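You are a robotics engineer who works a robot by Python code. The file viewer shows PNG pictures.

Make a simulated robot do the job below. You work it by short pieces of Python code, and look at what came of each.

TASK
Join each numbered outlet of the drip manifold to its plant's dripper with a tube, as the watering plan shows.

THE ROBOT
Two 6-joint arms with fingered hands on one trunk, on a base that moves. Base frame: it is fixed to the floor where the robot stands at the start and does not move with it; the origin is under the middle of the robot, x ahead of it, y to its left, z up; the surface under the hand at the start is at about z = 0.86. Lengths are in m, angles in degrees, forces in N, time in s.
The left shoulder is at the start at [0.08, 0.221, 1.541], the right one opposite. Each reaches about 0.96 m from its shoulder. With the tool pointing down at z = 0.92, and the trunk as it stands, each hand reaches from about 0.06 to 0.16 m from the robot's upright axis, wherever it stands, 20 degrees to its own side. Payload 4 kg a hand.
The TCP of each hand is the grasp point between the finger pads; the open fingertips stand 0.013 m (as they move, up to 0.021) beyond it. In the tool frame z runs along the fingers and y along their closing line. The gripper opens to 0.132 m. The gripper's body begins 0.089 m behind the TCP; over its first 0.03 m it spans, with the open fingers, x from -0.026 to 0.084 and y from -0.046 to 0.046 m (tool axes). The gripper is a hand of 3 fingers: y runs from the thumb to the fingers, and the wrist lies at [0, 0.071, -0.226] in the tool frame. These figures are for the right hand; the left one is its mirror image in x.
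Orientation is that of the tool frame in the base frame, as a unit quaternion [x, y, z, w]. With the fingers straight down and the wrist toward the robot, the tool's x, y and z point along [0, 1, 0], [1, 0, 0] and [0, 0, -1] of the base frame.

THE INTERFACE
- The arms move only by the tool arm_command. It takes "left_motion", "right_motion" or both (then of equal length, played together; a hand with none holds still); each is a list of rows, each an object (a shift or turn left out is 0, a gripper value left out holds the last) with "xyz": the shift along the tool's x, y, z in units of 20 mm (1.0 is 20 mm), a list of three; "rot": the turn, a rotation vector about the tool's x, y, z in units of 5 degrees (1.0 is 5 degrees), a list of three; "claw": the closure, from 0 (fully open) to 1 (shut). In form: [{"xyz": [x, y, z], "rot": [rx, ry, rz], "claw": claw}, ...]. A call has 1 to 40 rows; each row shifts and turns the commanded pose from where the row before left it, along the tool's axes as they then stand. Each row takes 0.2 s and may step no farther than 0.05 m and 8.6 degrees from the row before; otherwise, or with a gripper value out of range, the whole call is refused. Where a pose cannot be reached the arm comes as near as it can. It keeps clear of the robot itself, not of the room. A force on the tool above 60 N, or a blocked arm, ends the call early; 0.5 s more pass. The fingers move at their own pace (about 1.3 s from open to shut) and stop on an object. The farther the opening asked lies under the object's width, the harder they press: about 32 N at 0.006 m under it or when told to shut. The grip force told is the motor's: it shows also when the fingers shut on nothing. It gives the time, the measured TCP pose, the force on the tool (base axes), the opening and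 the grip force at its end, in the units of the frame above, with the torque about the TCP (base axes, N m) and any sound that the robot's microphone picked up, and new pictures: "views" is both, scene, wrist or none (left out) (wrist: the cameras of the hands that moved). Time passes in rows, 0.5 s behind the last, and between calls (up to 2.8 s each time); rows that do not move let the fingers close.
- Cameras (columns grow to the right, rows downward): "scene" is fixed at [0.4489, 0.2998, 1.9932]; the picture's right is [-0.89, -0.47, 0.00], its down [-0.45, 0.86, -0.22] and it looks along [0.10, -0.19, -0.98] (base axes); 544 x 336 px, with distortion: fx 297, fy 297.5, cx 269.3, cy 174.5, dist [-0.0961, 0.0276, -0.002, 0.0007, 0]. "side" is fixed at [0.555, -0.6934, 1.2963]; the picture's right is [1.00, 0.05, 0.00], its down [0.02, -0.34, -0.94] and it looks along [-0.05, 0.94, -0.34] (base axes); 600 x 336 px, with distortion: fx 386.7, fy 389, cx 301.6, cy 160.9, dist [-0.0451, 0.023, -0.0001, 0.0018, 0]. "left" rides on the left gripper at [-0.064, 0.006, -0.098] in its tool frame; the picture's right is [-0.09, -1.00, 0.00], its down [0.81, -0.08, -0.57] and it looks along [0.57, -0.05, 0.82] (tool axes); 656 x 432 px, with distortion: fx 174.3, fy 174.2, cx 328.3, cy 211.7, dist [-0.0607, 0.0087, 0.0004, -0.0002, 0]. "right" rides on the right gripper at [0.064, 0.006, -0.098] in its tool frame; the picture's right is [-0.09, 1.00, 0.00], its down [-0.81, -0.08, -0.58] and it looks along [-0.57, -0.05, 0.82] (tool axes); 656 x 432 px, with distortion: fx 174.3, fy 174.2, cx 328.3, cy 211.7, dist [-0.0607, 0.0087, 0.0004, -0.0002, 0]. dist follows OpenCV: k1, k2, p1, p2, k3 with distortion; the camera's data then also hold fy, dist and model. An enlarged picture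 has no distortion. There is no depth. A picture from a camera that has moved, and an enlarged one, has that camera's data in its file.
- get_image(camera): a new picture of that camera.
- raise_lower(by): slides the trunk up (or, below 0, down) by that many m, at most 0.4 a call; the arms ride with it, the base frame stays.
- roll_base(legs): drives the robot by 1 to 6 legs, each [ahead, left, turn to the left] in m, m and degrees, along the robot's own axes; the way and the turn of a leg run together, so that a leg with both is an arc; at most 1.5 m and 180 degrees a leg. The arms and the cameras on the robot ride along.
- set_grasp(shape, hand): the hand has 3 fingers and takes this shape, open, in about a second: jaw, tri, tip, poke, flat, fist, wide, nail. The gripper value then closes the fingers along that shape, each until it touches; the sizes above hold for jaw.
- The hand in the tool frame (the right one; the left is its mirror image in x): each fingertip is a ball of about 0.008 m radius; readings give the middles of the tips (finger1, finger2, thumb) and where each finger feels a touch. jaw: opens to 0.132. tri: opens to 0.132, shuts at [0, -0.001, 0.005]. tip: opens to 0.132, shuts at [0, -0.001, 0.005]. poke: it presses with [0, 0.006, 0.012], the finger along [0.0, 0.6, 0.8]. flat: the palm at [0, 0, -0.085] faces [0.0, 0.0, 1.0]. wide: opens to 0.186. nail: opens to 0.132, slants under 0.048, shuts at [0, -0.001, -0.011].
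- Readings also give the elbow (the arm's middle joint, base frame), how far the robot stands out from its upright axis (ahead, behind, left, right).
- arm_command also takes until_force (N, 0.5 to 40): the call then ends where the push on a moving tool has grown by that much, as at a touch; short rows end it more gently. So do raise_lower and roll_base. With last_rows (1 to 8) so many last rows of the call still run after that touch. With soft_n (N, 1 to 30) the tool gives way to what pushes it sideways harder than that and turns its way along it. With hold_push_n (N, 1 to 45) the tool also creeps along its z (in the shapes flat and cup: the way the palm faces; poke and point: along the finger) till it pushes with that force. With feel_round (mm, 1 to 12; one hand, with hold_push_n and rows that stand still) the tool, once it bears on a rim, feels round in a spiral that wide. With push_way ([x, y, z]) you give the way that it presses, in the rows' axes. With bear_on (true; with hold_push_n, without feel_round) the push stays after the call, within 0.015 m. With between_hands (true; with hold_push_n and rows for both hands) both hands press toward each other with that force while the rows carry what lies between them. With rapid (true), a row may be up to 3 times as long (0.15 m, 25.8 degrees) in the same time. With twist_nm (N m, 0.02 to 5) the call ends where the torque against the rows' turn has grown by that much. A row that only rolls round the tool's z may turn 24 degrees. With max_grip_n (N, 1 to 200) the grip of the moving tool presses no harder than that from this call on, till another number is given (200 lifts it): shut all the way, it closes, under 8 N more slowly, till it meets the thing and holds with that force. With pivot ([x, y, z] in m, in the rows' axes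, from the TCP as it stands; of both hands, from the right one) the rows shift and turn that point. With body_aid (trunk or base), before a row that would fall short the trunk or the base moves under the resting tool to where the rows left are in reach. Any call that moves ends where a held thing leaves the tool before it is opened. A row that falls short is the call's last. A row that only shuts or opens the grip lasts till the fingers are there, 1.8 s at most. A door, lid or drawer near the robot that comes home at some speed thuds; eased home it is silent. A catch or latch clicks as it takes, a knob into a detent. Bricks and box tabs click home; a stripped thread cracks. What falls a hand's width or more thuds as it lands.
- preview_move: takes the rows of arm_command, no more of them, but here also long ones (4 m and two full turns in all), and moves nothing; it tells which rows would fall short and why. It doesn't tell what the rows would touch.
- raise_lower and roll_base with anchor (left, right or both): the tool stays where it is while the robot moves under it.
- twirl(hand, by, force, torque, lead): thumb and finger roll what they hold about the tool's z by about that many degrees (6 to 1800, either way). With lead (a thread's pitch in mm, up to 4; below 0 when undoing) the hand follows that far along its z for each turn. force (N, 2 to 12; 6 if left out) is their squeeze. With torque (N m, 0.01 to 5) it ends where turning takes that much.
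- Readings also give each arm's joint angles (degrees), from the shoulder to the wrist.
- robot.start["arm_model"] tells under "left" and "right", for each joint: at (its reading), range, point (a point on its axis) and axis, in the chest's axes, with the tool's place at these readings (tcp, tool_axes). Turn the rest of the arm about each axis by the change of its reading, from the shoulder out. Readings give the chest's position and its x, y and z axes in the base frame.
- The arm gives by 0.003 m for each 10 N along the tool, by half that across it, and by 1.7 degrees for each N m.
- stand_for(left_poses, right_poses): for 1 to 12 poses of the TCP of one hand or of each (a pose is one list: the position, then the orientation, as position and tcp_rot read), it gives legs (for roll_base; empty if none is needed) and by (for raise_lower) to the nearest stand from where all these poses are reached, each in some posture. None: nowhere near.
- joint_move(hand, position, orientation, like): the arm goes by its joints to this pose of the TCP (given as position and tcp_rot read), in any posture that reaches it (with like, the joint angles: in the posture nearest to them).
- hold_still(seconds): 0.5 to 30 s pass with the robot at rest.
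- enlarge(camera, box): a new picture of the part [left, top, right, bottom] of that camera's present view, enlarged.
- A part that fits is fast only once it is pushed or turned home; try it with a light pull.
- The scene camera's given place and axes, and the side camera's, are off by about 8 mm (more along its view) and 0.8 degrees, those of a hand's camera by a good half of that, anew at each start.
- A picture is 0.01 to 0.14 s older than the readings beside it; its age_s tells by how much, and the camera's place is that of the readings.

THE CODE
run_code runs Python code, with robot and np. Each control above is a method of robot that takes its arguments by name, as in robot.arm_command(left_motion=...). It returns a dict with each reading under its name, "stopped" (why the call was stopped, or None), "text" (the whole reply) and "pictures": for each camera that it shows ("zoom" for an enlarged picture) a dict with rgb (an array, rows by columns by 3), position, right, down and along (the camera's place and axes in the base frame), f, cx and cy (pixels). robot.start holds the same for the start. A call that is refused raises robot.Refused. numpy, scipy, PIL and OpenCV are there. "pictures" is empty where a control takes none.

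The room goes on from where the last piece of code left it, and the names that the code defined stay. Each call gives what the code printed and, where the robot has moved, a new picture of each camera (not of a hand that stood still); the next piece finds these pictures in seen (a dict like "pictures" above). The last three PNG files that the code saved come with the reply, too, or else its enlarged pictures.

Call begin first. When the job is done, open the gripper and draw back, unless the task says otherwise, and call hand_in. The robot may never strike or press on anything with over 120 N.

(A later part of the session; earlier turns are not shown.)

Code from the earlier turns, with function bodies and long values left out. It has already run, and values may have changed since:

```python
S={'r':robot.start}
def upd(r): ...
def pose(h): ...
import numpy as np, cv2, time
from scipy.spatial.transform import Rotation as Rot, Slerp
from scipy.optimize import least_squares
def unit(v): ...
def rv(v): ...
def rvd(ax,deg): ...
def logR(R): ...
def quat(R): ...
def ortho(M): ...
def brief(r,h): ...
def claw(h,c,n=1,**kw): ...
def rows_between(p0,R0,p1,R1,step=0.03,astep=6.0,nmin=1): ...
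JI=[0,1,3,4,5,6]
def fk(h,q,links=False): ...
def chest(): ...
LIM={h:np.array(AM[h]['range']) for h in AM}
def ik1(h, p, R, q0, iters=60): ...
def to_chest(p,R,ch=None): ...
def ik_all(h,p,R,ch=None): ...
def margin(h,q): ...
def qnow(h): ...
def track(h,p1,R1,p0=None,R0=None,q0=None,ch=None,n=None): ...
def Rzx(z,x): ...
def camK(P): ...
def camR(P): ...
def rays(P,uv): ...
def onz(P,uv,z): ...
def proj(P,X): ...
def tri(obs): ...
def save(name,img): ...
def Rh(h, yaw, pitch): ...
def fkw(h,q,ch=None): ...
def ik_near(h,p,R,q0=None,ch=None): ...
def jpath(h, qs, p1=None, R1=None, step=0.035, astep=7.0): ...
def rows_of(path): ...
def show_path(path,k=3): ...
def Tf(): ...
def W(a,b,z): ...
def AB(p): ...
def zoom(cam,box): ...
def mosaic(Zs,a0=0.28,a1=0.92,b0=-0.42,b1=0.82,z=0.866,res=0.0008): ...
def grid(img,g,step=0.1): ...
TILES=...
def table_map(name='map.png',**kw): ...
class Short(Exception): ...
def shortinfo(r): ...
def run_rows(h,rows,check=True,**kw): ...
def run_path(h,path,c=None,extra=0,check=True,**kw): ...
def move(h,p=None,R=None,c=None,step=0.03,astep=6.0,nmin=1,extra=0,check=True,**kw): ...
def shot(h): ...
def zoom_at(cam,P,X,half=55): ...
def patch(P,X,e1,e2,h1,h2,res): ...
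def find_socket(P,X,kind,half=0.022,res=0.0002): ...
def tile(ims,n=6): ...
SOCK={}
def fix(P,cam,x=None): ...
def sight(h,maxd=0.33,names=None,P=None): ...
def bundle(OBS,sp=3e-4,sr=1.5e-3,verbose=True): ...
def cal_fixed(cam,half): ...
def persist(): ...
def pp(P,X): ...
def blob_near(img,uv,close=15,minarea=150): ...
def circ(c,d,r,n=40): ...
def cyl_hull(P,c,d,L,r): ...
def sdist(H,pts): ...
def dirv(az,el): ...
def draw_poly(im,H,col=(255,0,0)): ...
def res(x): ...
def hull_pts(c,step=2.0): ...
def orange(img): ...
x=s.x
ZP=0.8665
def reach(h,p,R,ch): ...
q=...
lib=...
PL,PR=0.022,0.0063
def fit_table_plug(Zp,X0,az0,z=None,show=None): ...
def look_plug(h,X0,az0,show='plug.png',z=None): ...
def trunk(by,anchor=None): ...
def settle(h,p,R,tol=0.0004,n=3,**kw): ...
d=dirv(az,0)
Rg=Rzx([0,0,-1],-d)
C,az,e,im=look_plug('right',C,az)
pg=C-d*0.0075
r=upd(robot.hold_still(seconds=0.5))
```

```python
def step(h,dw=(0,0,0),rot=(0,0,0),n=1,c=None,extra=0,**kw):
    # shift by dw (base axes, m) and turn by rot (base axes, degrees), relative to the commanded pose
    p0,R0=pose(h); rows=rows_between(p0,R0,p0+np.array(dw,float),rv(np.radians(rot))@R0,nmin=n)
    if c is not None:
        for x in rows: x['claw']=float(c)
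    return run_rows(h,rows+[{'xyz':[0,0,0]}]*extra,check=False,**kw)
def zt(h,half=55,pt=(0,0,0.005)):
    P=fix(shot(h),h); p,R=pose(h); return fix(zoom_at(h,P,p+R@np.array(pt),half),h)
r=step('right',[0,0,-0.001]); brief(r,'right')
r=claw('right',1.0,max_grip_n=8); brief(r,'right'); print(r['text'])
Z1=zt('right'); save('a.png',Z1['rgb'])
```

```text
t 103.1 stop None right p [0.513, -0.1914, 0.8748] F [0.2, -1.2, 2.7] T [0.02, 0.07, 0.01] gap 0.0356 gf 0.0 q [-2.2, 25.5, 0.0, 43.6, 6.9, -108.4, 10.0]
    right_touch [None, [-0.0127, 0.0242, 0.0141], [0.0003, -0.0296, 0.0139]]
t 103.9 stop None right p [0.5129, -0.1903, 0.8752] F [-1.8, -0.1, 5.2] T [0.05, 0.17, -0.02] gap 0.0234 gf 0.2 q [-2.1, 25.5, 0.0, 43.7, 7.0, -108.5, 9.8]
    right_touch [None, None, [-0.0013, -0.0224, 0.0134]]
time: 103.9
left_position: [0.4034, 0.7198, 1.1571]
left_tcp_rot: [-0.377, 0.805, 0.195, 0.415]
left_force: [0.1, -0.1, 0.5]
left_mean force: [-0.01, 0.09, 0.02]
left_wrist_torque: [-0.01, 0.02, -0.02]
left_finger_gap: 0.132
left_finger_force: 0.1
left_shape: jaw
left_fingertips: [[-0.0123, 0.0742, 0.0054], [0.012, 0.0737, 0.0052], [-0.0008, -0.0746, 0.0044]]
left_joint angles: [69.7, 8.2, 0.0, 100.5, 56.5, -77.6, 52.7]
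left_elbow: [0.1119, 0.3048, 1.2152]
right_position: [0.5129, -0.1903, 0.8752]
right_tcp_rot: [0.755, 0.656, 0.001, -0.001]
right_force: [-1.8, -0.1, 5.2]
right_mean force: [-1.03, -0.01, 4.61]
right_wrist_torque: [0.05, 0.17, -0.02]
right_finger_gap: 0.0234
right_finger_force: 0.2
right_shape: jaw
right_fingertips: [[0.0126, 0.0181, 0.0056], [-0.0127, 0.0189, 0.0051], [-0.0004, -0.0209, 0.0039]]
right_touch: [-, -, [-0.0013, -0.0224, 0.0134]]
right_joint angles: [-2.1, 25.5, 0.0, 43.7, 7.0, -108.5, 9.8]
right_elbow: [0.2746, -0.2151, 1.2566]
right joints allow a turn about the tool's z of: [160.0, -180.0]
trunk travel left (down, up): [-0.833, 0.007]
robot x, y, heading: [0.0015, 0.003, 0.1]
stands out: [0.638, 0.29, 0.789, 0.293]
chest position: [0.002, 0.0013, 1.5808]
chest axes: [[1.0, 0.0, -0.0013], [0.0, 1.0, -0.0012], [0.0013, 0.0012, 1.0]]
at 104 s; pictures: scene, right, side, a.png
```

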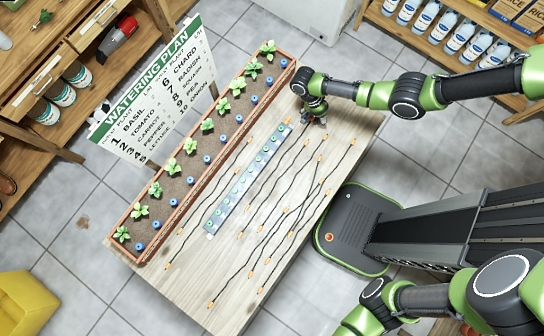

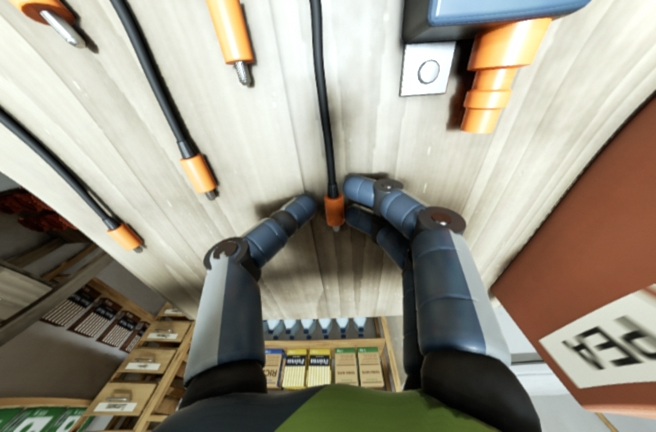

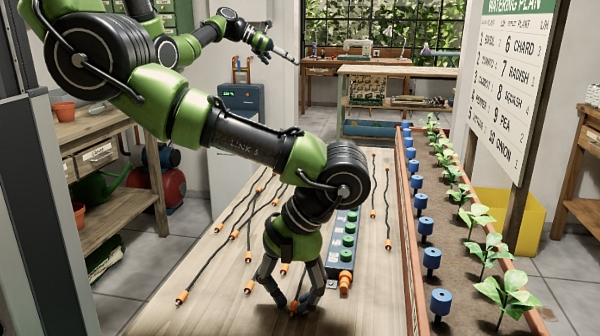

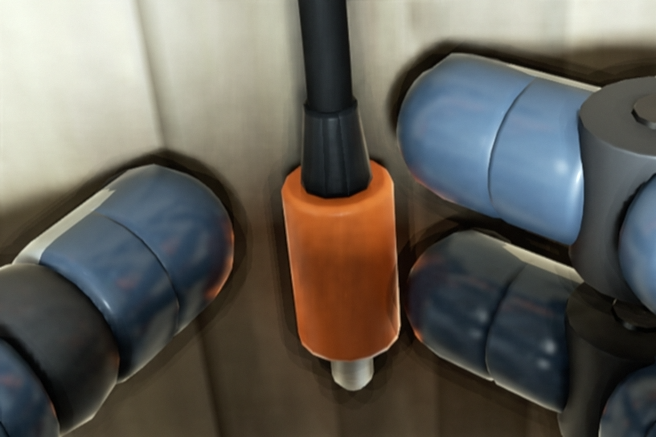

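```python
r=step('right',[0,0,0.0012],c=1.0,extra=6); brief(r,'right'); print(r['right_fingertips'])
Z1=zt('right'); save('a.png',Z1['rgb'])
```

```text
t 106.1 stop None right p [0.5133, -0.1905, 0.8752] F [0.3, 0.6, 1.3] T [-0.03, -0.04, 0.07] gap 0.007 gf 8.4 q [-2.1, 24.9, 0.0, 44.7, 7.0, -108.6, 9.8]
    right_touch [[0.0106, 0.0039, 0.0071], [-0.0103, 0.005, 0.0076], [-0.0005, -0.0076, 0.0065]]
[[0.0114, 0.0096, 0.0051], [-0.0124, 0.0113, 0.0052], [-0.0005, -0.0126, 0.0044]]
at 106 s; pictures: scene, right, side, a.png
```

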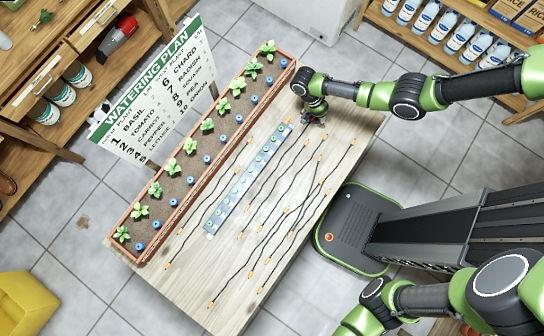

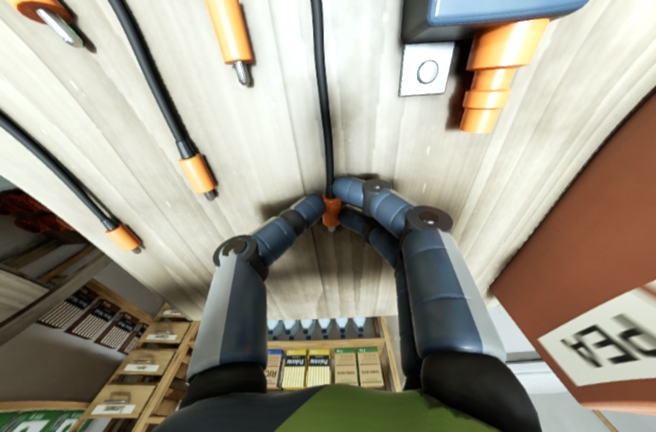

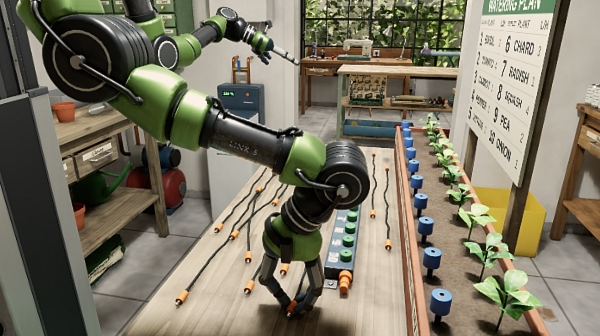

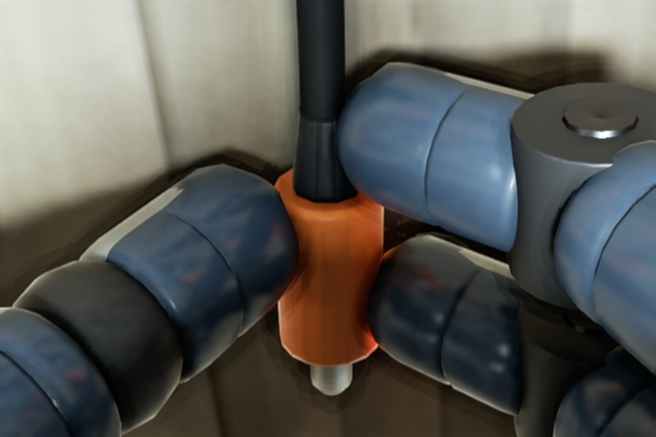

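```python
r=step('right',[0,0,0.018],n=4,extra=1); brief(r,'right')
p2=W(0.52,-0.05,0.95);R2=Rh('right',15,50)
q=ik_near('right',p2,R2); print(q)
path=jpath('right',[q],p2,R2,step=0.02,astep=5); show_path(path,2)
print(robot.preview_move(right_motion=rows_of(path))['text'])
Z1=zt('right'); save('a.png',Z1['rgb'])
```

```text
t 107.4 stop None right p [0.5137, -0.1903, 0.8909] F [-0.1, -0.3, -0.1] T [-0.02, -0.01, 0.0] gap 0.007 gf 8.1 q [-2.1, 23.1, 0.0, 50.7, 7.2, -112.8, 10.4]
    right_touch [[0.0107, 0.0042, 0.0072], [-0.0107, 0.0057, 0.0062], [-0.0002, -0.0065, 0.0063]]
[  1.0177  -9.6024   0.      92.1371  54.1957 -68.3547  44.1598]
[ 0.514 -0.19   0.891] z [ 0.01  0.   -1.  ] tips z 0.891 0.89
[ 0.517 -0.176  0.88 ] z [ 0.11  0.05 -0.99] tips z 0.888 0.873
[ 0.52  -0.162  0.876] z [ 0.21  0.09 -0.97] tips z 0.888 0.864
[ 0.521 -0.15   0.878] z [ 0.31  0.12 -0.94] tips z 0.893 0.862
[ 0.522 -0.14   0.884] z [ 0.39  0.14 -0.91] tips z 0.9 0.867
[ 0.521 -0.133  0.893] z [ 0.45  0.16 -0.88] tips z 0.909 0.878
[ 0.519 -0.128  0.906] z [ 0.51  0.16 -0.85] tips z 0.919 0.892
[ 0.516 -0.124  0.921] z [ 0.56  0.17 -0.81] tips z 0.93 0.912
[ 0.512 -0.122  0.938] z [ 0.6   0.17 -0.78] tips z 0.942 0.935
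[ 0.508 -0.121  0.95 ] z [ 0.62  0.17 -0.77] tips z 0.95 0.95
[ 0.508 -0.121  0.95 ] z [ 0.62  0.17 -0.77] tips z 0.95 0.95
every row is in reach
right fingertips at the last pose, as now bent (base frame): [[0.522, -0.128, 0.955], [0.504, -0.134, 0.94], [0.507, -0.11, 0.948]]
at 107 s; pictures: scene, right, side, a.png
```

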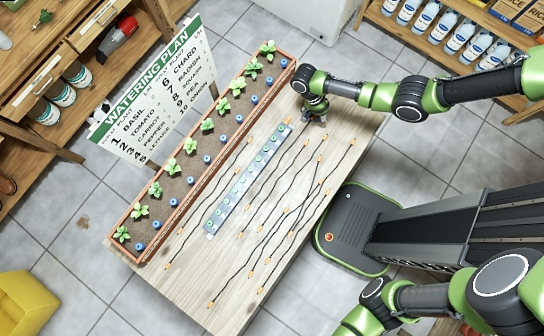

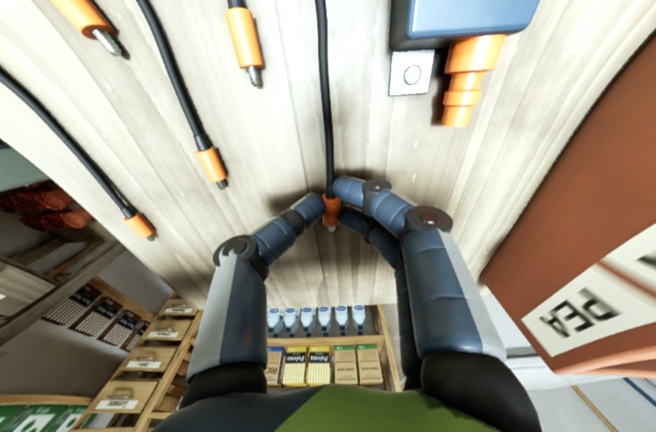

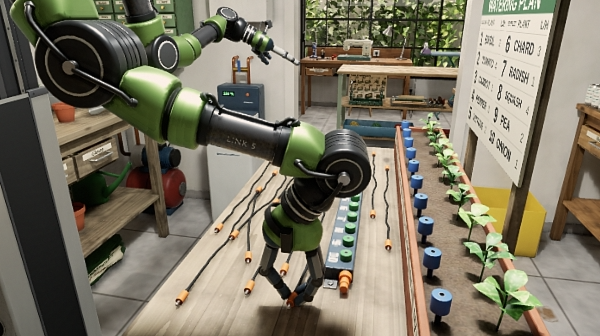

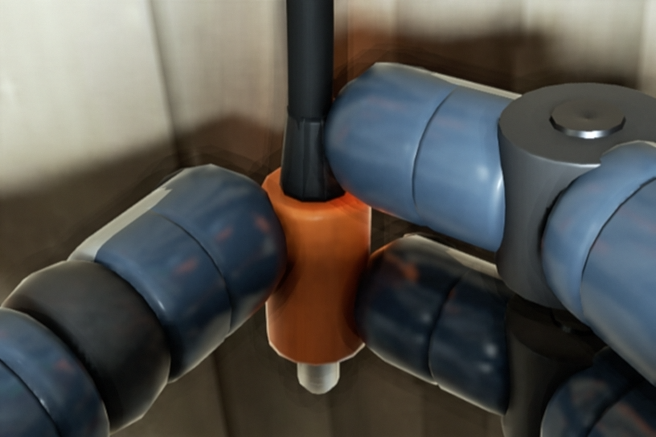

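```python
lib=r'''
ZT=0.861
PLUGGED=set()
def sd_box(X,lo,hi):
    c=(np.array(lo)+hi)/2; e=(np.array(hi)-lo)/2; q=np.abs(X-c)-e
    return np.linalg.norm(np.maximum(q,0),axis=-1)+np.minimum(q.max(-1),0)
def sd_cyl(X,c,r,z0,z1):
    q=np.stack([np.hypot(X[:,0]-c[0],X[:,1]-c[1])-r,np.abs(X[:,2]-(z0+z1)/2)-(z1-z0)/2],-1)
    return np.linalg.norm(np.maximum(q,0),axis=-1)+np.minimum(q.max(-1),0)
def env_sd(Xw):
    X=AB(Xw); D={}
    D['table']=sd_box(X,[0.29,-0.33,0],[0.91,0.77,ZT])
    D['manifold']=np.minimum(sd_box(X,[0.571,-0.036,0.8],[0.623,0.472,0.893]),sd_box(X,[0.598,-0.075,0.8],[0.621,0,0.89]))
    D['planter']=sd_box(X,[0.712,-0.255,0.8],[0.88,0.69,0.966])
    D['plants']=sd_box(X,[0.785,-0.27,0.9],[0.88,0.69,1.06])
    D['sign']=sd_box(X,[0.91,-0.05,0.5],[1.0,0.5,1.6])
    for k,s in SOCK.items():
        c=AB(s); D[k]=sd_cyl(X,c,0.0115 if k[0]=='o' else 0.0125,0.87,c[2])
        if k in PLUGGED: D['p'+k]=np.minimum(sd_cyl(X,c,0.0065,c[2],c[2]+0.022),sd_cyl(X,c,0.004,c[2],c[2]+0.04))
    return D
def hand_spheres(h,g):
    s=[];m=0.043+0.3*g
    for x,sg in ((0.012,1),(-0.012,1),(0,-1)):
        dj=min(g+0.018,0.074)
        s+=[(x,sg*g,0.005,0.009,'tip'),(x,sg*(g+dj)/2,-0.002,0.009,'dist'),(x,sg*dj,-0.010,0.011,'dj'),(x,sg*(dj+m)/2,-0.027,0.011,'mid'),(x,sg*m,-0.045,0.014,'mj'),(x,sg*(m+0.03)/2,-0.07,0.014,'prox'),(x,sg*0.03,-0.095,0.015,'base')]
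    s+=[(0,0.018,-0.125,0.033,'palm'),(0,-0.018,-0.125,0.033,'palm'),(0.068,0.006,-0.102,0.024,'cam'),(0,0.0257,-0.172,0.037,'flange'),(0,0.048,-0.199,0.042,'flange')]
    A=np.array([x[:4] for x in s]); 
    if h=='left': A[:,0]*=-1
    return A,[x[4] for x in s]
def body_spheres(h,q,ch=None,g=0.013,pr=None):
    c,C=ch if ch is not None else chest(); P,R,pts,axs=fk(h,q,True); P=c+C@P;R=C@R;pts=c+pts@C.T;axs=axs@C.T
    if pr is not None: pts=pts+(pr[0]-P); P,R=pr
    A,names=hand_spheres(h,g); X=list(P+A[:,:3]@R.T); rad=list(A[:,3]); names=list(names)
    for s in (-1,1): X.append(pts[5]+s*0.022*axs[5]); rad.append(0.046); names.append('wrist')
    e0=pts[5]+axs[4]*(0.33 if (pts[3]-pts[5])@axs[4]>0 else -0.33)
    for t in (0.15,0.3,0.5,0.7,0.9): X.append(pts[5]+(e0-pts[5])*t); rad.append(0.048 if t<0.6 else 0.06); names.append('fore')
    X.append(pts[3]); rad.append(0.08); names.append('elbow')
    return np.array(X),np.array(rad),names
def clearance(h,q,ch=None,g=0.013,pr=None,skip=(),top=1):
    X,rad,names=body_spheres(h,q,ch,g,pr); out=[]
    for k,d in env_sd(X).items():
        d=d-rad
        for i,n in enumerate(names):
            if n in skip: d[i]=9
        i=np.argmin(d); out.append((round(float(d[i]),4),k,names[i]))
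    out.sort(); return out[0] if top==1 else out[:top]
WQ=np.array([1,1,1,1,1,1.])
def ik_pos(h,p,qref,q0,Rt=None,wr=1.0,wq=0.3,marg=3.0):
    lo=LIM[h][JI,0]+marg; hi=LIM[h][JI,1]-marg; lo[2]=max(lo[2],15)
    lo=np.minimum(lo,np.array(qref)[JI]-1e-6); hi=np.maximum(hi,np.array(qref)[JI]+1e-6)
    def full(x):
        q=np.zeros(7); q[JI]=x; return q
    def f(x):
        P,R=fk(h,full(x)); e=[(P-p)*100,wq*np.radians(x-np.array(qref)[JI])]
        if Rt is not None: e.append(wr*logR(R@Rt.T))
        return np.concatenate(e)
    def jac(x):
        P,R,pts,axs=fk(h,full(x),True); k=np.pi/180
        J=[np.array([np.cross(axs[i],P-pts[i]) for i in JI]).T*100*k,wq*k*np.eye(6)]
        if Rt is not None: J.append(wr*axs[JI].T*k)
        return np.vstack(J)
    s=least_squares(f,np.clip(np.array(q0)[JI],lo+1e-9,hi-1e-9),jac,bounds=(lo,hi),max_nfev=25,xtol=1e-5,ftol=1e-6)
    return full(s.x)
def plan(h,p1,R1,q1=None,via=(),lift=0.0,step=0.025,astep=6.0,N=60,ch=None,start=None,mode='joint',wq=0.3):
    # TCP follows the polyline through via (+ a bump of height lift); joints go near-linearly to q1
    p0,R0,q0=(*pose(h),qnow(h)) if start is None else start
    p1=np.array(p1,float); c,C=ch if ch is not None else chest()
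    Pm,Rm=fkw(h,q0,(c,C)); dp=p0-Pm; dR=R0@Rm.T
    if q1 is None:
        q1=ik_near(h,p1-dp,dR.T@R1,q0,(c,C))
        if q1 is None: raise Short('no IK')
    else:
        q1,e=ik1(h,*to_chest(p1-dp,dR.T@R1,(c,C)),q1)
        if e>0.003: raise Short('no IK near q1 %s'%e)
    pts=np.array([p0]+[np.array(v,float) for v in via]+[p1]); L=np.r_[0,np.cumsum(np.linalg.norm(np.diff(pts,axis=0),axis=1)+1e-6)]; L/=L[-1]
    Q=[q0];T=[(p0,R0)]; w=logR(R0.T@R1)
    for i in range(1,N+1):
        s=i/N; p=np.array([np.interp(s,L,pts[:,k]) for k in range(3)])+np.array([0,0,lift*np.sin(np.pi*s)**0.8 if i<N else 0])
        ql=q0+(q1-q0)*s
        Rt=fk(h,ql)[1] if mode=='joint' else C.T@dR.T@R0@rv(w*s)
        q=ik_pos(h,C.T@(p-dp-c),ql,Q[-1],Rt,wq=wq if mode=='joint' else 0.1); Q.append(q); P,R=fkw(h,q,(c,C)); T.append((P+dp,dR@R))
    T[-1]=(p1,R1)
    idx=[0]
    for i in range(1,N+1):
        j=idx[-1]
        if i==N or np.linalg.norm(T[i+1][0]-T[j][0])>step or np.degrees(np.linalg.norm(logR(T[j][1].T@T[i+1][1])))>astep or np.abs(Q[i+1]-Q[j]).max()>9: idx.append(i)
    return [T[i] for i in idx],[Q[i] for i in idx]
def report(h,path,Q,g=0.013,ch=None,skip=(),verbose=False):
    cl=[clearance(h,q,ch,g,pr,skip) for pr,q in zip(path,Q)]; i=int(np.argmin([c[0] for c in cl[1:]]))+1
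    if verbose:
        for pr,q,c in zip(path,Q,cl): print(np.round(AB(pr[0]),3),'z',np.round(pr[1][:,2],2),np.round(q[JI]).astype(int),c)
    print('rows',len(path)-1,'start',cl[0],'min',cl[i],'at',i,'end',cl[-1],'margin %.0f'%min(margin(h,q) for q in Q[1:]),'q',np.round(Q[-1][JI]).astype(int))
    return cl[0][0],cl[i][0]
def gnow(h): return (S['r'][h+'_finger_gap']+0.017)/2
def go(h,p1,R1,minclear=0.008,c=None,g=None,extra=1,skip=(),dry=False,**kw):
    path,Q=plan(h,p1,R1,**kw); c0,cm=report(h,path,Q,gnow(h) if g is None else g,skip=skip,verbose=dry)
    if dry:
        print(robot.preview_move(**{h+'_motion':rows_of(path)[:40]})['text']); return path,Q
    if cm<min(minclear,c0-0.0005): raise Short('clearance')
    return run_path(h,path,c=c,extra=extra)
'''
open('lib11.py','w').write(lib); exec(lib)
t0=time.time()
path,Q=go('right',W(0.53,-0.02,0.97),Rh('right',15,40),dry=True); print(time.time()-t0)
```

```text
[ 0.535 -0.117  0.891] z [ 0.01  0.   -1.  ] [  -2   23   51    7 -113   10] (0.0158, 'table', 'tip')
[ 0.535 -0.111  0.896] z [ 0.08  0.04 -1.  ] [  -1   19   59   11 -112   12] (0.0203, 'table', 'tip')
[ 0.534 -0.103  0.903] z [ 0.14  0.09 -0.99] [  -1   16   65   15 -111   14] (0.0265, 'table', 'tip')
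[ 0.534 -0.096  0.908] z [ 0.2   0.12 -0.97] [   0   13   70   19 -109   16] (0.0313, 'table', 'tip')
[ 0.534 -0.09   0.913] z [ 0.27  0.15 -0.95] [   1   10   74   22 -107   18] (0.0363, 'table', 'tip')
[ 0.533 -0.083  0.919] z [ 0.33  0.18 -0.93] [   1    7   78   26 -104   20] (0.0413, 'table', 'tip')
[ 0.533 -0.077  0.924] z [ 0.39  0.2  -0.9 ] [   2    5   81   29 -100   22] (0.0435, 'manifold', 'tip')
[ 0.533 -0.07   0.929] z [ 0.44  0.21 -0.87] [  2   2  84  33 -97  23] (0.0448, 'manifold', 'tip')
[ 0.532 -0.064  0.934] z [ 0.5   0.23 -0.84] [  2   0  86  36 -93  25] (0.0472, 'manifold', 'tip')
[ 0.532 -0.057  0.94 ] z [ 0.54  0.23 -0.81] [  2  -2  88  40 -88  27] (0.0506, 'manifold', 'tip')
[ 0.532 -0.051  0.945] z [ 0.59  0.23 -0.77] [  2  -4  89  43 -84  29] (0.0535, 'manifold', 'tip')
[ 0.531 -0.044  0.95 ] z [ 0.63  0.23 -0.74] [  2  -6  91  47 -79  30] (0.0547, 'manifold', 'tip')
[ 0.531 -0.038  0.955] z [ 0.66  0.23 -0.71] [  1  -8  92  51 -74  32] (0.0568, 'manifold', 'tip')
[ 0.531 -0.031  0.961] z [ 0.7   0.22 -0.68] [  0 -10  92  54 -69  33] (0.0598, 'manifold', 'tip')
[ 0.53  -0.025  0.966] z [ 0.72  0.21 -0.66] [ -1 -11  93  58 -64  35] (0.0636, 'manifold', 'tip')
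[ 0.53 -0.02  0.97] z [ 0.74  0.2  -0.64] [ -3 -12  93  61 -60  36] (0.0669, 'manifold', 'tip')
rows 15 start (0.0158, 'table', 'tip') min (0.0203, 'table', 'tip') at 1 end (0.0669, 'manifold', 'tip') margin 3 q [ -3 -12  93  61 -60  36]
every row is in reach
right fingertips at the last pose, as now bent (base frame): [[0.535, -0.1, 0.977], [0.521, -0.105, 0.959], [0.521, -0.081, 0.968]]
1.9831366539001465
at 107 s; pictures: scene, side
```

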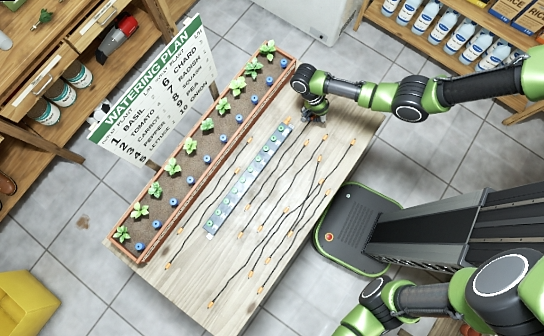

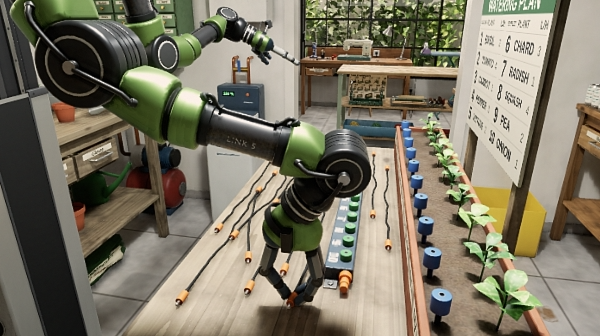

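```python
r=run_path('right',path,extra=1); brief(r,'right')
Z1=zt('right'); save('a.png',Z1['rgb'])
z=zoom('side',[180,90,420,260]); save('b.png',z['rgb'])
```

```text
t 110.8 stop None right p [0.5212, -0.093, 0.9686] F [-0.1, -0.3, -0.7] T [-0.01, 0.04, -0.04] gap 0.007 gf 8.1 q [-2.6, -12.0, 0.0, 93.2, 60.7, -59.6, 35.7]
    right_touch [[0.0111, 0.0038, 0.0085], [-0.0114, 0.0052, 0.006], [-0.0013, -0.0061, 0.0056]]
at 111 s; pictures: scene, right, side, a.png, b.png
```

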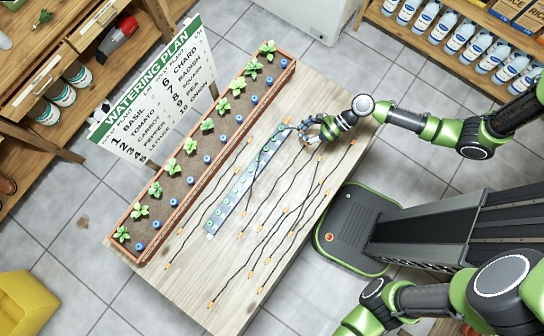

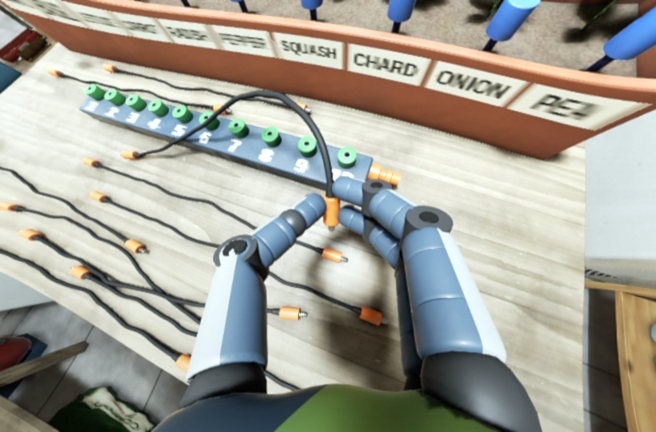

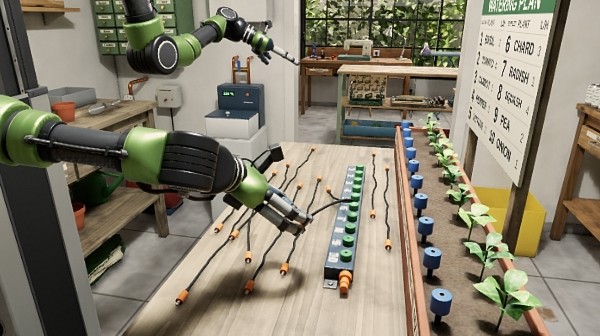

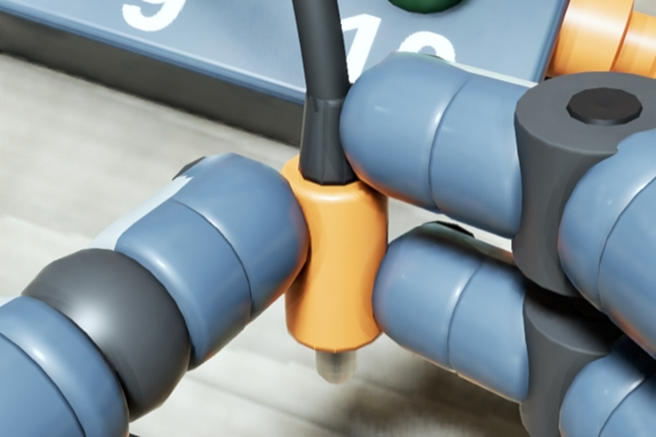

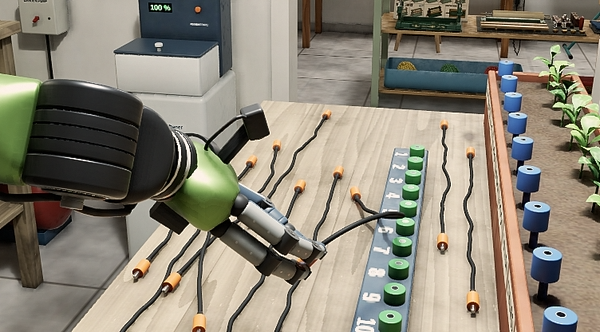

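```python
lib=r'''
def mount_sample(h,P,p,R): return (np.array(P['position'])-p)@R,R.T@camR(P)
def toolpic(h,Z):
    Q=dict(Z); t,R=MOUNT[h]; Q['position']=t; Q['right'],Q['down'],Q['along']=R.T; return fix(Q,h)
def orange(img):
    f=cv2.GaussianBlur(img,(0,0),1.0); hsv=cv2.cvtColor(f,cv2.COLOR_RGB2HSV); H,Sa,V=[hsv[...,i].astype(int) for i in range(3)]
    m=(H>=4)&(((H<=17)&(Sa>150)&(V>60))|((H<=32)&(Sa>115)&(V>150))|((H<=32)&(Sa>70)&(V>235)))
    return cv2.morphologyEx(m.astype(np.uint8),cv2.MORPH_OPEN,np.ones((3,3),np.uint8))
SX={'right':1,'left':-1}
def inhand_pic(h):
    P=toolpic(h,shot(h)); return toolpic(h,zoom_at(h,P,np.array([-0.008*SX[h],0,0.007]),55))
def plug_dir(h,ty,tz): return unit([-SX[h],ty,tz])
def fit_inhand(h,Z=None,x0=0.0075,sx=0.0006,show='hand.png'):
    Z=inhand_pic(h) if Z is None else Z; img=Z['rgb']; c0=np.array([-x0*SX[h],0,0.007])
    c=blob_near(img,pp(Z,c0)[0],close=5,minarea=300)
    if c is None: return None
    f=cv2.GaussianBlur(img,(0,0),1.0).astype(int)
    H=cv2.convexHull(c.astype(np.float32))[:,0].astype(float); pts=c[sdist(H,c)>-1.0]
    # drop outline points that border on a finger
    cen=H.mean(0); keep=[]
    E=np.roll(H,-1,0)-H; N=np.c_[E[:,1],-E[:,0]]; N/=np.linalg.norm(N,axis=1)[:,None]+1e-12
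    if ((cen-H[0])@N[0])>0: N=-N
    for p in pts:
        n=N[np.argmax(((p-H)*N).sum(1))]; o=np.clip(np.round(p+n*6).astype(int),0,[img.shape[1]-1,img.shape[0]-1]); col=f[o[1],o[0]]
        keep.append(1.0 if not(col[2]>col[0]+12 and col.max()<235) else 0.25)
    w=np.array(keep)
    def res(x):
        e=sdist(cyl_hull(Z,x[:3],plug_dir(h,x[3],x[4]),PL,PR),pts)+0.5
        return np.r_[e*np.where(e>0,1,w)/np.sqrt(len(pts)/25),(x[0]-c0[0])/sx,(x[2]-0.007)/0.002,x[3]/0.2,x[4]/0.1]
    s=least_squares(res,np.r_[c0,0,0],x_scale=[1e-3]*3+[.03,.03],loss='soft_l1',f_scale=0.7); x=s.x
    d=plug_dir(h,x[3],x[4]); im=img.copy()
    draw_poly(im,cyl_hull(Z,x[:3],d,PL,PR)); draw_poly(im,cyl_hull(Z,x[:3]+d*0.0146,d,0.0072,0.0027),(0,160,255)); draw_poly(im,pp(Z,circ(x[:3]-d*PL/2,d,PR)),(255,0,0))
    draw_poly(im,cyl_hull(Z,x[:3]-d*0.0205,d,0.0001,0.003),(0,255,0))
    for p,k in zip(pts,w): im[int(p[1]),int(p[0])]=(0,255,0) if k==1 else (255,0,255)
    if show: save(show,im)
    print('in hand: centre mm',np.round(x[:3]*1000,2),'tilt y,z deg',np.round(np.degrees(x[3:5]),1),'tip',np.round((x[:3]+d*0.0202)*1000,2),'cost %.1f'%s.cost)
    return x[:3],d
'''
open('lib12.py','w').write(lib); exec(lib)
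sm=[]
for h in ('right','left'):
    m=np.diag([SX[h],1,1.]); 
    for P,(p,R) in ((robot.start['pictures'][h],(np.array(robot.start[h+'_position']),Rot.from_quat(robot.start[h+'_tcp_rot']).as_matrix())),(shot(h),pose(h))):
        t,Rm=mount_sample(h,P,p,R); print(h,t,Rm.T.ravel()); sm.append((m@t,m@Rm@np.diag([SX[h],1,1.])*1))
r=claw('right',1.0,n=4,max_grip_n=15); brief(r,'right'); print(r['right_fingertips'])
```

```text
right [ 0.064   0.0041 -0.1   ] [-0.0911  0.9958 -0.0017 -0.8142 -0.0755 -0.5757 -0.5734 -0.0511  0.8176]
right [ 0.0649  0.0065 -0.1002] [-0.092   0.9958 -0.0023 -0.8145 -0.0766 -0.575  -0.5728 -0.051   0.8181]
left [-0.0635  0.0052 -0.0971] [-0.0924 -0.9957 -0.0012  0.8151 -0.075  -0.5745  0.572  -0.054   0.8185]
left [-0.0631  0.0058 -0.0975] [-0.0931 -0.9957 -0.0005  0.8161 -0.076  -0.573   0.5704 -0.0537  0.8196]
t 115.2 stop stopped in row 1 (right hand): the held thing left the tool; the commanded pose is now the measured one right p [0.5212, -0.0929, 0.9683] F [0.3, 0.6, -0.4] T [0.02, 0.0, 0.01] gap 0.0001 gf 14.9 q [-2.6, -12.0, 0.0, 93.1, 60.8, -59.6, 35.5]
[[0.0118, 0.0015, 0.0039], [-0.0127, 0.0013, 0.0045], [0.0001, -0.0027, 0.0019]]
at 115 s; pictures: scene, right, side
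```

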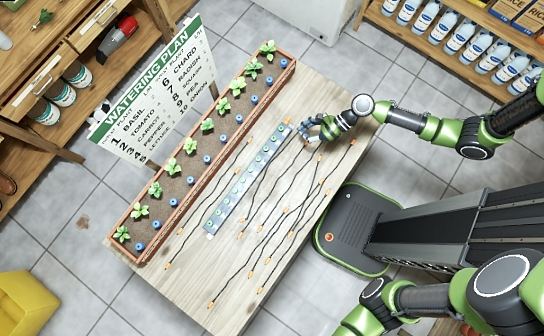

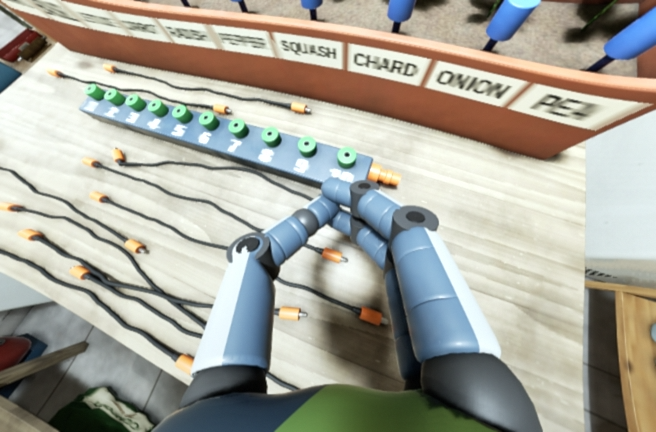

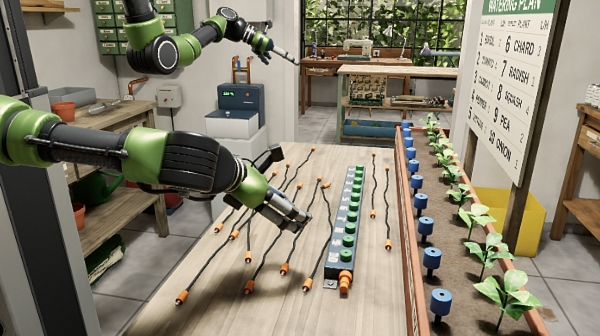

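```python
lib=r'''
_Rm=ortho(np.array([[-0.0923,0.9957,-0.0],[-0.8148,-0.0758,-0.5746],[-0.5723,-0.0525,0.8184]]).T)
MOUNT={'right':(np.array([0.064,0.0058,-0.098]),_Rm),'left':(np.array([-0.064,0.0058,-0.098]),np.diag([-1,1,1.])@_Rm@np.diag([-1,1,1.]))}
def campose(h,P):
    t,Rm=MOUNT[h]; R=camR(P)@Rm.T; return np.array(P['position'])-R@t,R
def table_map(name='map.png',tiles=None,**kw):
    Zs=[fix(zoom('scene',b),'scene') for b in (TILES if tiles is None else [TILES[i] for i in tiles])]
    img,g=mosaic(Zs,**kw); save(name,grid(img,g)); return img,g,Zs
'''
open('lib13.py','w').write(lib); exec(lib)
MISHAP=['first plug squeezed out of right hand at 15 N, fell 10 cm on table']
upd(robot.set_grasp(shape='nail',hand='right'))
r=claw('right',0.8,max_grip_n=5); brief(r,'right'); print(r['right_fingertips'])
r=go('right',W(0.50,-0.17,0.97),Rh('right',15,60))
for i in range(2):
    P=shot('right'); print(campose('right',P)[0],pose('right')[0],np.degrees(logR(campose('right',P)[1]@pose('right')[1].T)))
    upd(robot.hold_still(seconds=0.5))
img,g,Zs=table_map(a0=0.28,a1=0.78,b0=-0.3,b1=0.72)
z=zt('right',70,(0,0,-0.01)); save('a.png',z['rgb'])
```

```text
t 120.6 stop None right p [0.5212, -0.0929, 0.9684] F [-0.2, 0.5, 0.0] T [0.01, 0.01, -0.01] gap 0.0268 gf 0.0 q [-2.6, -12.0, 0.0, 93.2, 60.8, -59.6, 35.5]
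[[0.0121, 0.0211, -0.0114], [-0.0123, 0.0209, -0.0106], [0.0005, -0.0214, -0.0123]]
rows 7 start (0.0643, 'manifold', 'tip') min (0.072, 'manifold', 'tip') at 1 end (0.0897, 'table', 'tip') margin 21 q [ 21  -9  99  48 -94  45]
[ 0.4711 -0.2379  0.9729] [ 0.47   -0.2374  0.9705] [ 0.0682 -0.0508 -0.0967]
[ 0.4711 -0.2376  0.973 ] [ 0.47   -0.237   0.9706] [-0.0263 -0.1575 -0.0146]
at 123 s; pictures: scene, right, side, map.png, a.png
```

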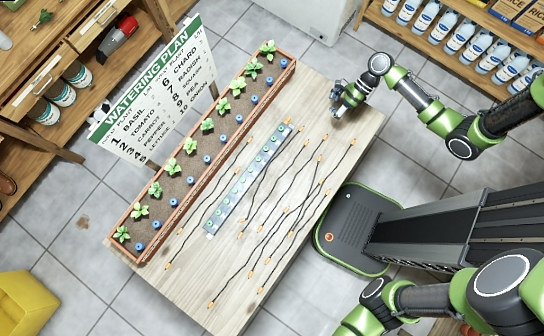

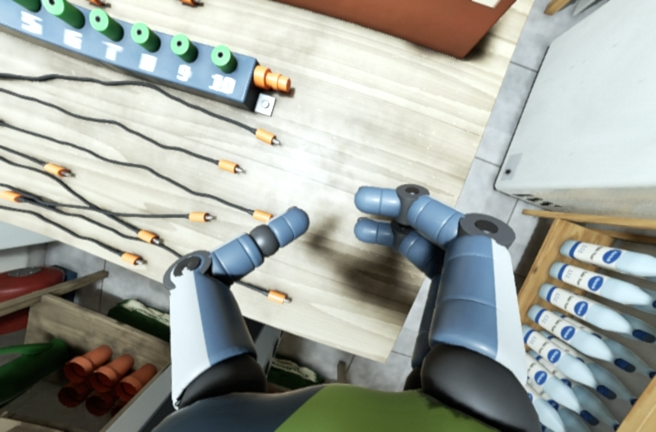

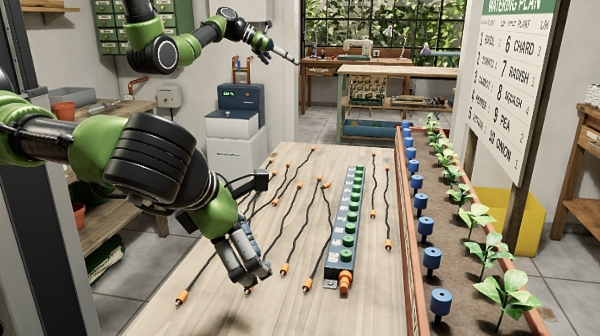

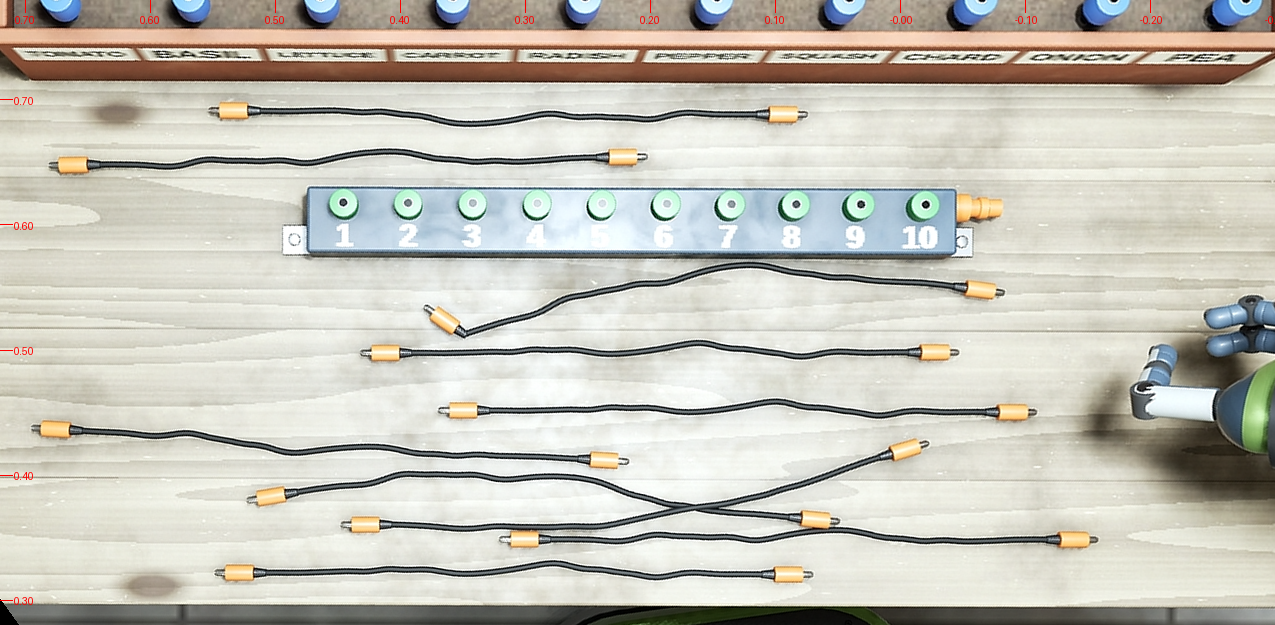

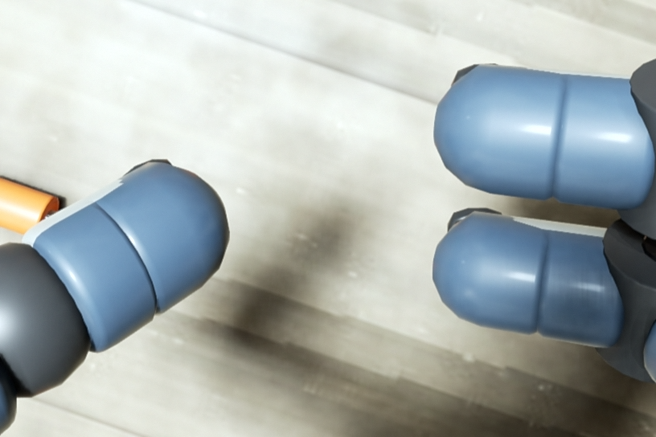

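```python
lib=r'''
TIPZ={'jaw':0.005,'nail':-0.011,'tip':0.005,'tri':0.005}
def hand_spheres(h,g):
    s=[]; nail=S['r'][h+'_shape']=='nail' and g<0.033
    for x,sg in ((0.012,1),(-0.012,1),(0,-1)):
        if nail: tz=-0.011; dj=g+(0.026 if sg>0 else 0.023); dz=-0.013 if sg>0 else -0.022; m=0.049+0.3*g; mz=-0.047
        else: tz=0.005; dj=min(g+0.019,0.074); dz=-0.012; m=0.043+0.3*g; mz=-0.045
        s+=[(x,sg*g,tz,0.009,'tip'),(x,sg*(g+dj)/2,(tz+dz)/2,0.009,'dist'),(x,sg*dj,dz,0.0105,'dj'),(x,sg*(dj+m)/2,(dz+mz)/2,0.011,'mid'),(x,sg*m,mz,0.014,'mj'),(x,sg*(m+0.03)/2,-0.07,0.014,'prox'),(x,sg*0.03,-0.095,0.015,'base')]
    s+=[(0,0.018,-0.125,0.033,'palm'),(0,-0.018,-0.125,0.033,'palm'),(0.068,0.006,-0.102,0.024,'cam'),(0,0.0257,-0.172,0.037,'flange'),(0,0.048,-0.199,0.042,'flange')]
    A=np.array([x[:4] for x in s]); 
    if h=='left': A[:,0]*=-1
    return A,[x[4] for x in s]
def Rpick(h,d): return Rzx([0,0,-1],-np.array(d)*SX[h])
def servo(h,p,R,tol=0.0003,n=3,verbose=True):
    # bring the camera-derived tool pose to p,R by small relative steps
    for i in range(n+1):
        P=shot(h); pc,Rc=campose(h,P); e=p-pc; w=np.degrees(logR(R@Rc.T))
        if (np.linalg.norm(e)<tol and np.linalg.norm(w)<0.3) or i==n: break
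        step(h,e,w,extra=1)
    if verbose: print('servo',i,np.round(e*1000,2),np.round(w,2))
    return P
'''
open('lib14.py','w').write(lib); exec(lib)
C=W(0.452,-0.093,ZP); az=np.radians(-98)
C,az,e,im=look_plug('right',C,az); print(AB(C),np.degrees(az),e); d=dirv(az,0)
pg=C-d*0.0075
for z in (0.858,0.875): print(reach('right',np.r_[pg[:2],z],Rpick('right',d),chest()))
```

```text
[ 0.4512 -0.0886  0.8665] -97.43142196767648 2.061657440906751
[  -9.0307   12.7981    0.       59.2924   11.2448 -110.6701   16.7491]
[  -9.0295   11.5079    0.       64.1168   11.5321 -114.1351   17.5031]
at 123 s; pictures: plug.png
```

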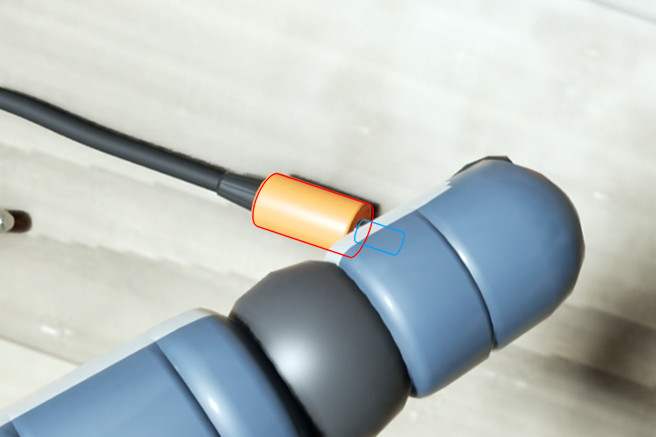

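```python
Rg=Rpick('right',d)
r=go('right',np.r_[pg[:2],0.876],Rg,via=[np.r_[pg[:2],0.90]],minclear=0.012); brief(r,'right')
C,az,e,im=look_plug('right',C,az); print(AB(C),np.degrees(az),e); d=dirv(az,0); Rg=Rpick('right',d); pg=C-d*0.0075
P=servo('right',np.r_[pg[:2],0.864],Rg)
print(campose('right',P)[0],pose('right')[0])
z=zt('right',55,(0,0,-0.01)); save('a.png',z['rgb'])
```

```text
rows 15 start (0.1041, 'table', 'tip') min (0.017, 'table', 'tip') at 15 end (0.017, 'table', 'tip') margin 0 q [  -9   11   66   12 -115   18]
t 126.9 stop None right p [0.4361, -0.1442, 0.8782] F [-0.2, 0.0, 0.8] T [0.01, -0.02, 0.0] gap 0.0269 gf 0.1 q [-9.0, 10.3, 0.0, 66.7, 11.5, -115.0, 17.7]
[ 0.45   -0.0902  0.8665] -97.98214319136495 9.290247996833928
servo 3 [ 2.12 -0.61 -0.71] [-0.04 -0.18 -0.03]
[ 0.4321 -0.1435  0.8647] [ 0.4337 -0.1436  0.8638]
at 129 s; pictures: scene, right, side, plug.png, a.png
```

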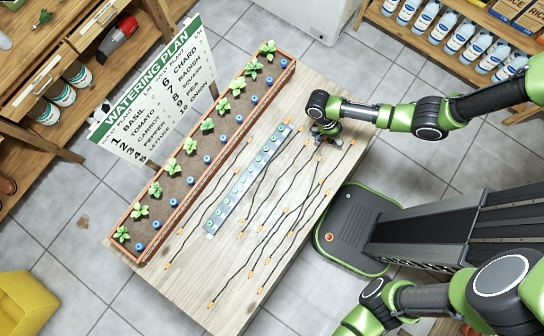

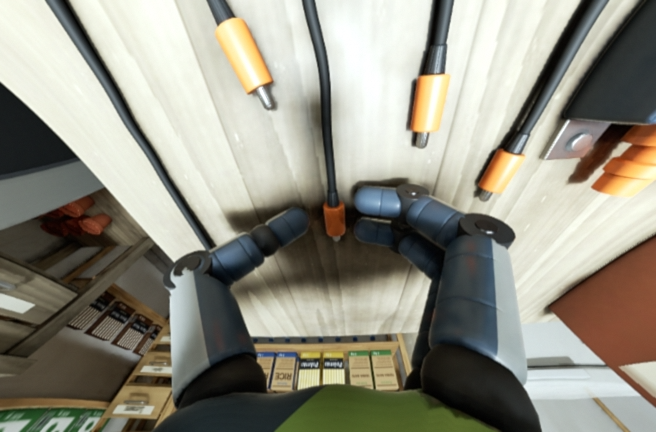

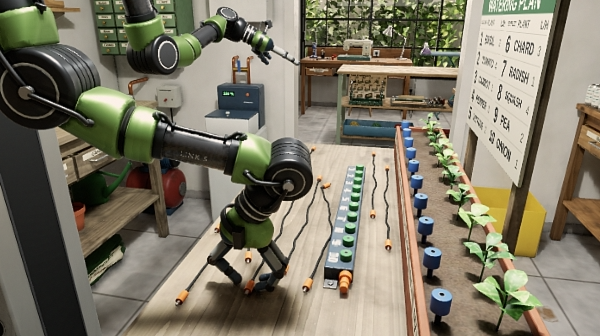

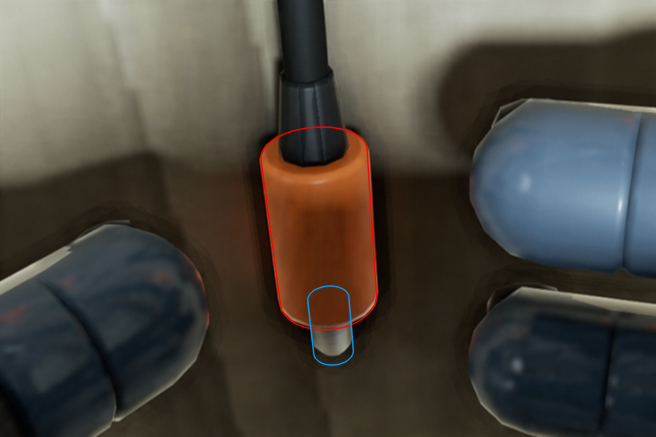

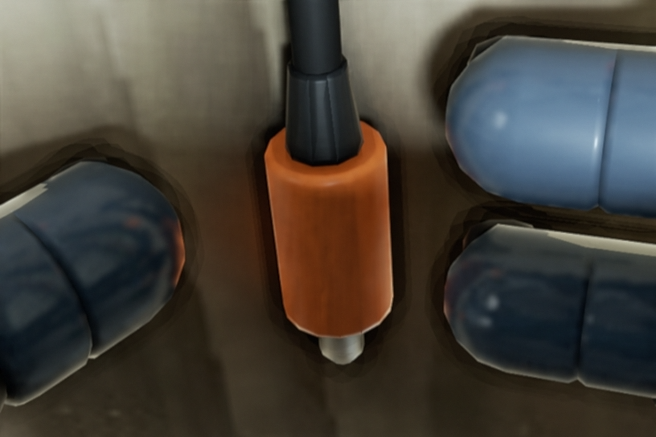

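```python
lib=r'''
def orange(img):
    f=cv2.GaussianBlur(img,(0,0),1.0); hsv=cv2.cvtColor(f,cv2.COLOR_RGB2HSV); H,Sa,V=[hsv[...,i].astype(int) for i in range(3)]
    m=(H>=3)&(((H<=14)&(Sa>160)&(V>72))|((H<=18)&(Sa>140)&(V>110))|((H<=32)&(Sa>115)&(V>160))|((H<=32)&(Sa>70)&(V>235)))
    return cv2.morphologyEx(m.astype(np.uint8),cv2.MORPH_OPEN,np.ones((5,5) if img.shape[1]>600 else (2,2),np.uint8))
'''
open('lib15.py','w').write(lib); exec(lib)
log=[]
for dw in [(0,0,0.003),(0,0,0),(0.001,0,0),(0.001,0,0),(-0.001,0,0),(-0.001,0,0),(0,0.001,0),(0,0.001,0),(0,-0.001,0),(0,-0.001,0),(0,0,0)]:
    step('right',dw,extra=2); P=fix(shot('right'),'right'); Zp=fix(zoom_at('right',P,C,55),'right'); Cn,a_,e,im=fit_table_plug(Zp,C,az)
    pc=campose('right',shot('right'))[0]
    print(np.array(dw)*1000,'cam',np.round((pc-pg)*1000,2),'read',np.round((pose('right')[0]-pg)*1000,2),'plug',np.round((Cn-C)[:2]*1000,2),'true',np.round((pc-pg-(Cn-C))[:2]*1000,2),round(e,1))
```

```text
[0. 0. 3.] cam [-1.25 -0.87 -0.95] read [-0.4  -0.07 -0.6 ] plug [0.63 0.53] true [-1.88 -1.39] 9.2
[0 0 0] cam [-1.38 -0.99 -1.03] read [-0.6  -0.17 -0.6 ] plug [0.75 0.5 ] true [-2.13 -1.49] 2.7
[1. 0. 0.] cam [-0.76  0.65  0.97] read [ 0.    2.13 -0.8 ] plug [0.07 0.57] true [-0.83  0.08] 8.3
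[1. 0. 0.] cam [ 0.63 -0.88 -0.92] read [-1.1   1.03 -0.7 ] plug [1.07 0.13] true [-0.44 -1.01] 8.8
[-1.  0.  0.] cam [-0.61 -1.31  0.69] read [-0.8   0.63  0.8 ] plug [ 0.59 -0.77] true [-1.2  -0.53] 7.0
[-1.  0.  0.] cam [-1.33 -0.5   0.09] read [-1.5   0.33 -1.3 ] plug [0.69 0.13] true [-2.03 -0.63] 9.3
[0. 1. 0.] cam [-1.99 -0.04 -0.56] read [-0.8   0.83 -0.1 ] plug [0.1  0.41] true [-2.09 -0.45] 8.3
[0. 1. 0.] cam [-1.18  1.84  0.96] read [-2.    2.43 -0.8 ] plug [0.16 0.49] true [-1.35  1.35] 8.8
[ 0. -1.  0.] cam [-1.77  1.1  -0.2 ] read [-1.2   1.83 -0.9 ] plug [0.24 0.95] true [-2.01  0.15] 9.1
[ 0. -1.  0.] cam [-1.28  0.59  0.31] read [-0.5  -0.17 -0.4 ] plug [0.31 0.98] true [-1.59 -0.38] 8.8
[0 0 0] cam [-1.27  0.58  0.31] read [-0.5  -0.07 -0.4 ] plug [0.26 0.93] true [-1.53 -0.35] 9.0
at 137 s; pictures: scene, right, side, 387_zoom.png, 391_zoom.png, 395_zoom.png
```

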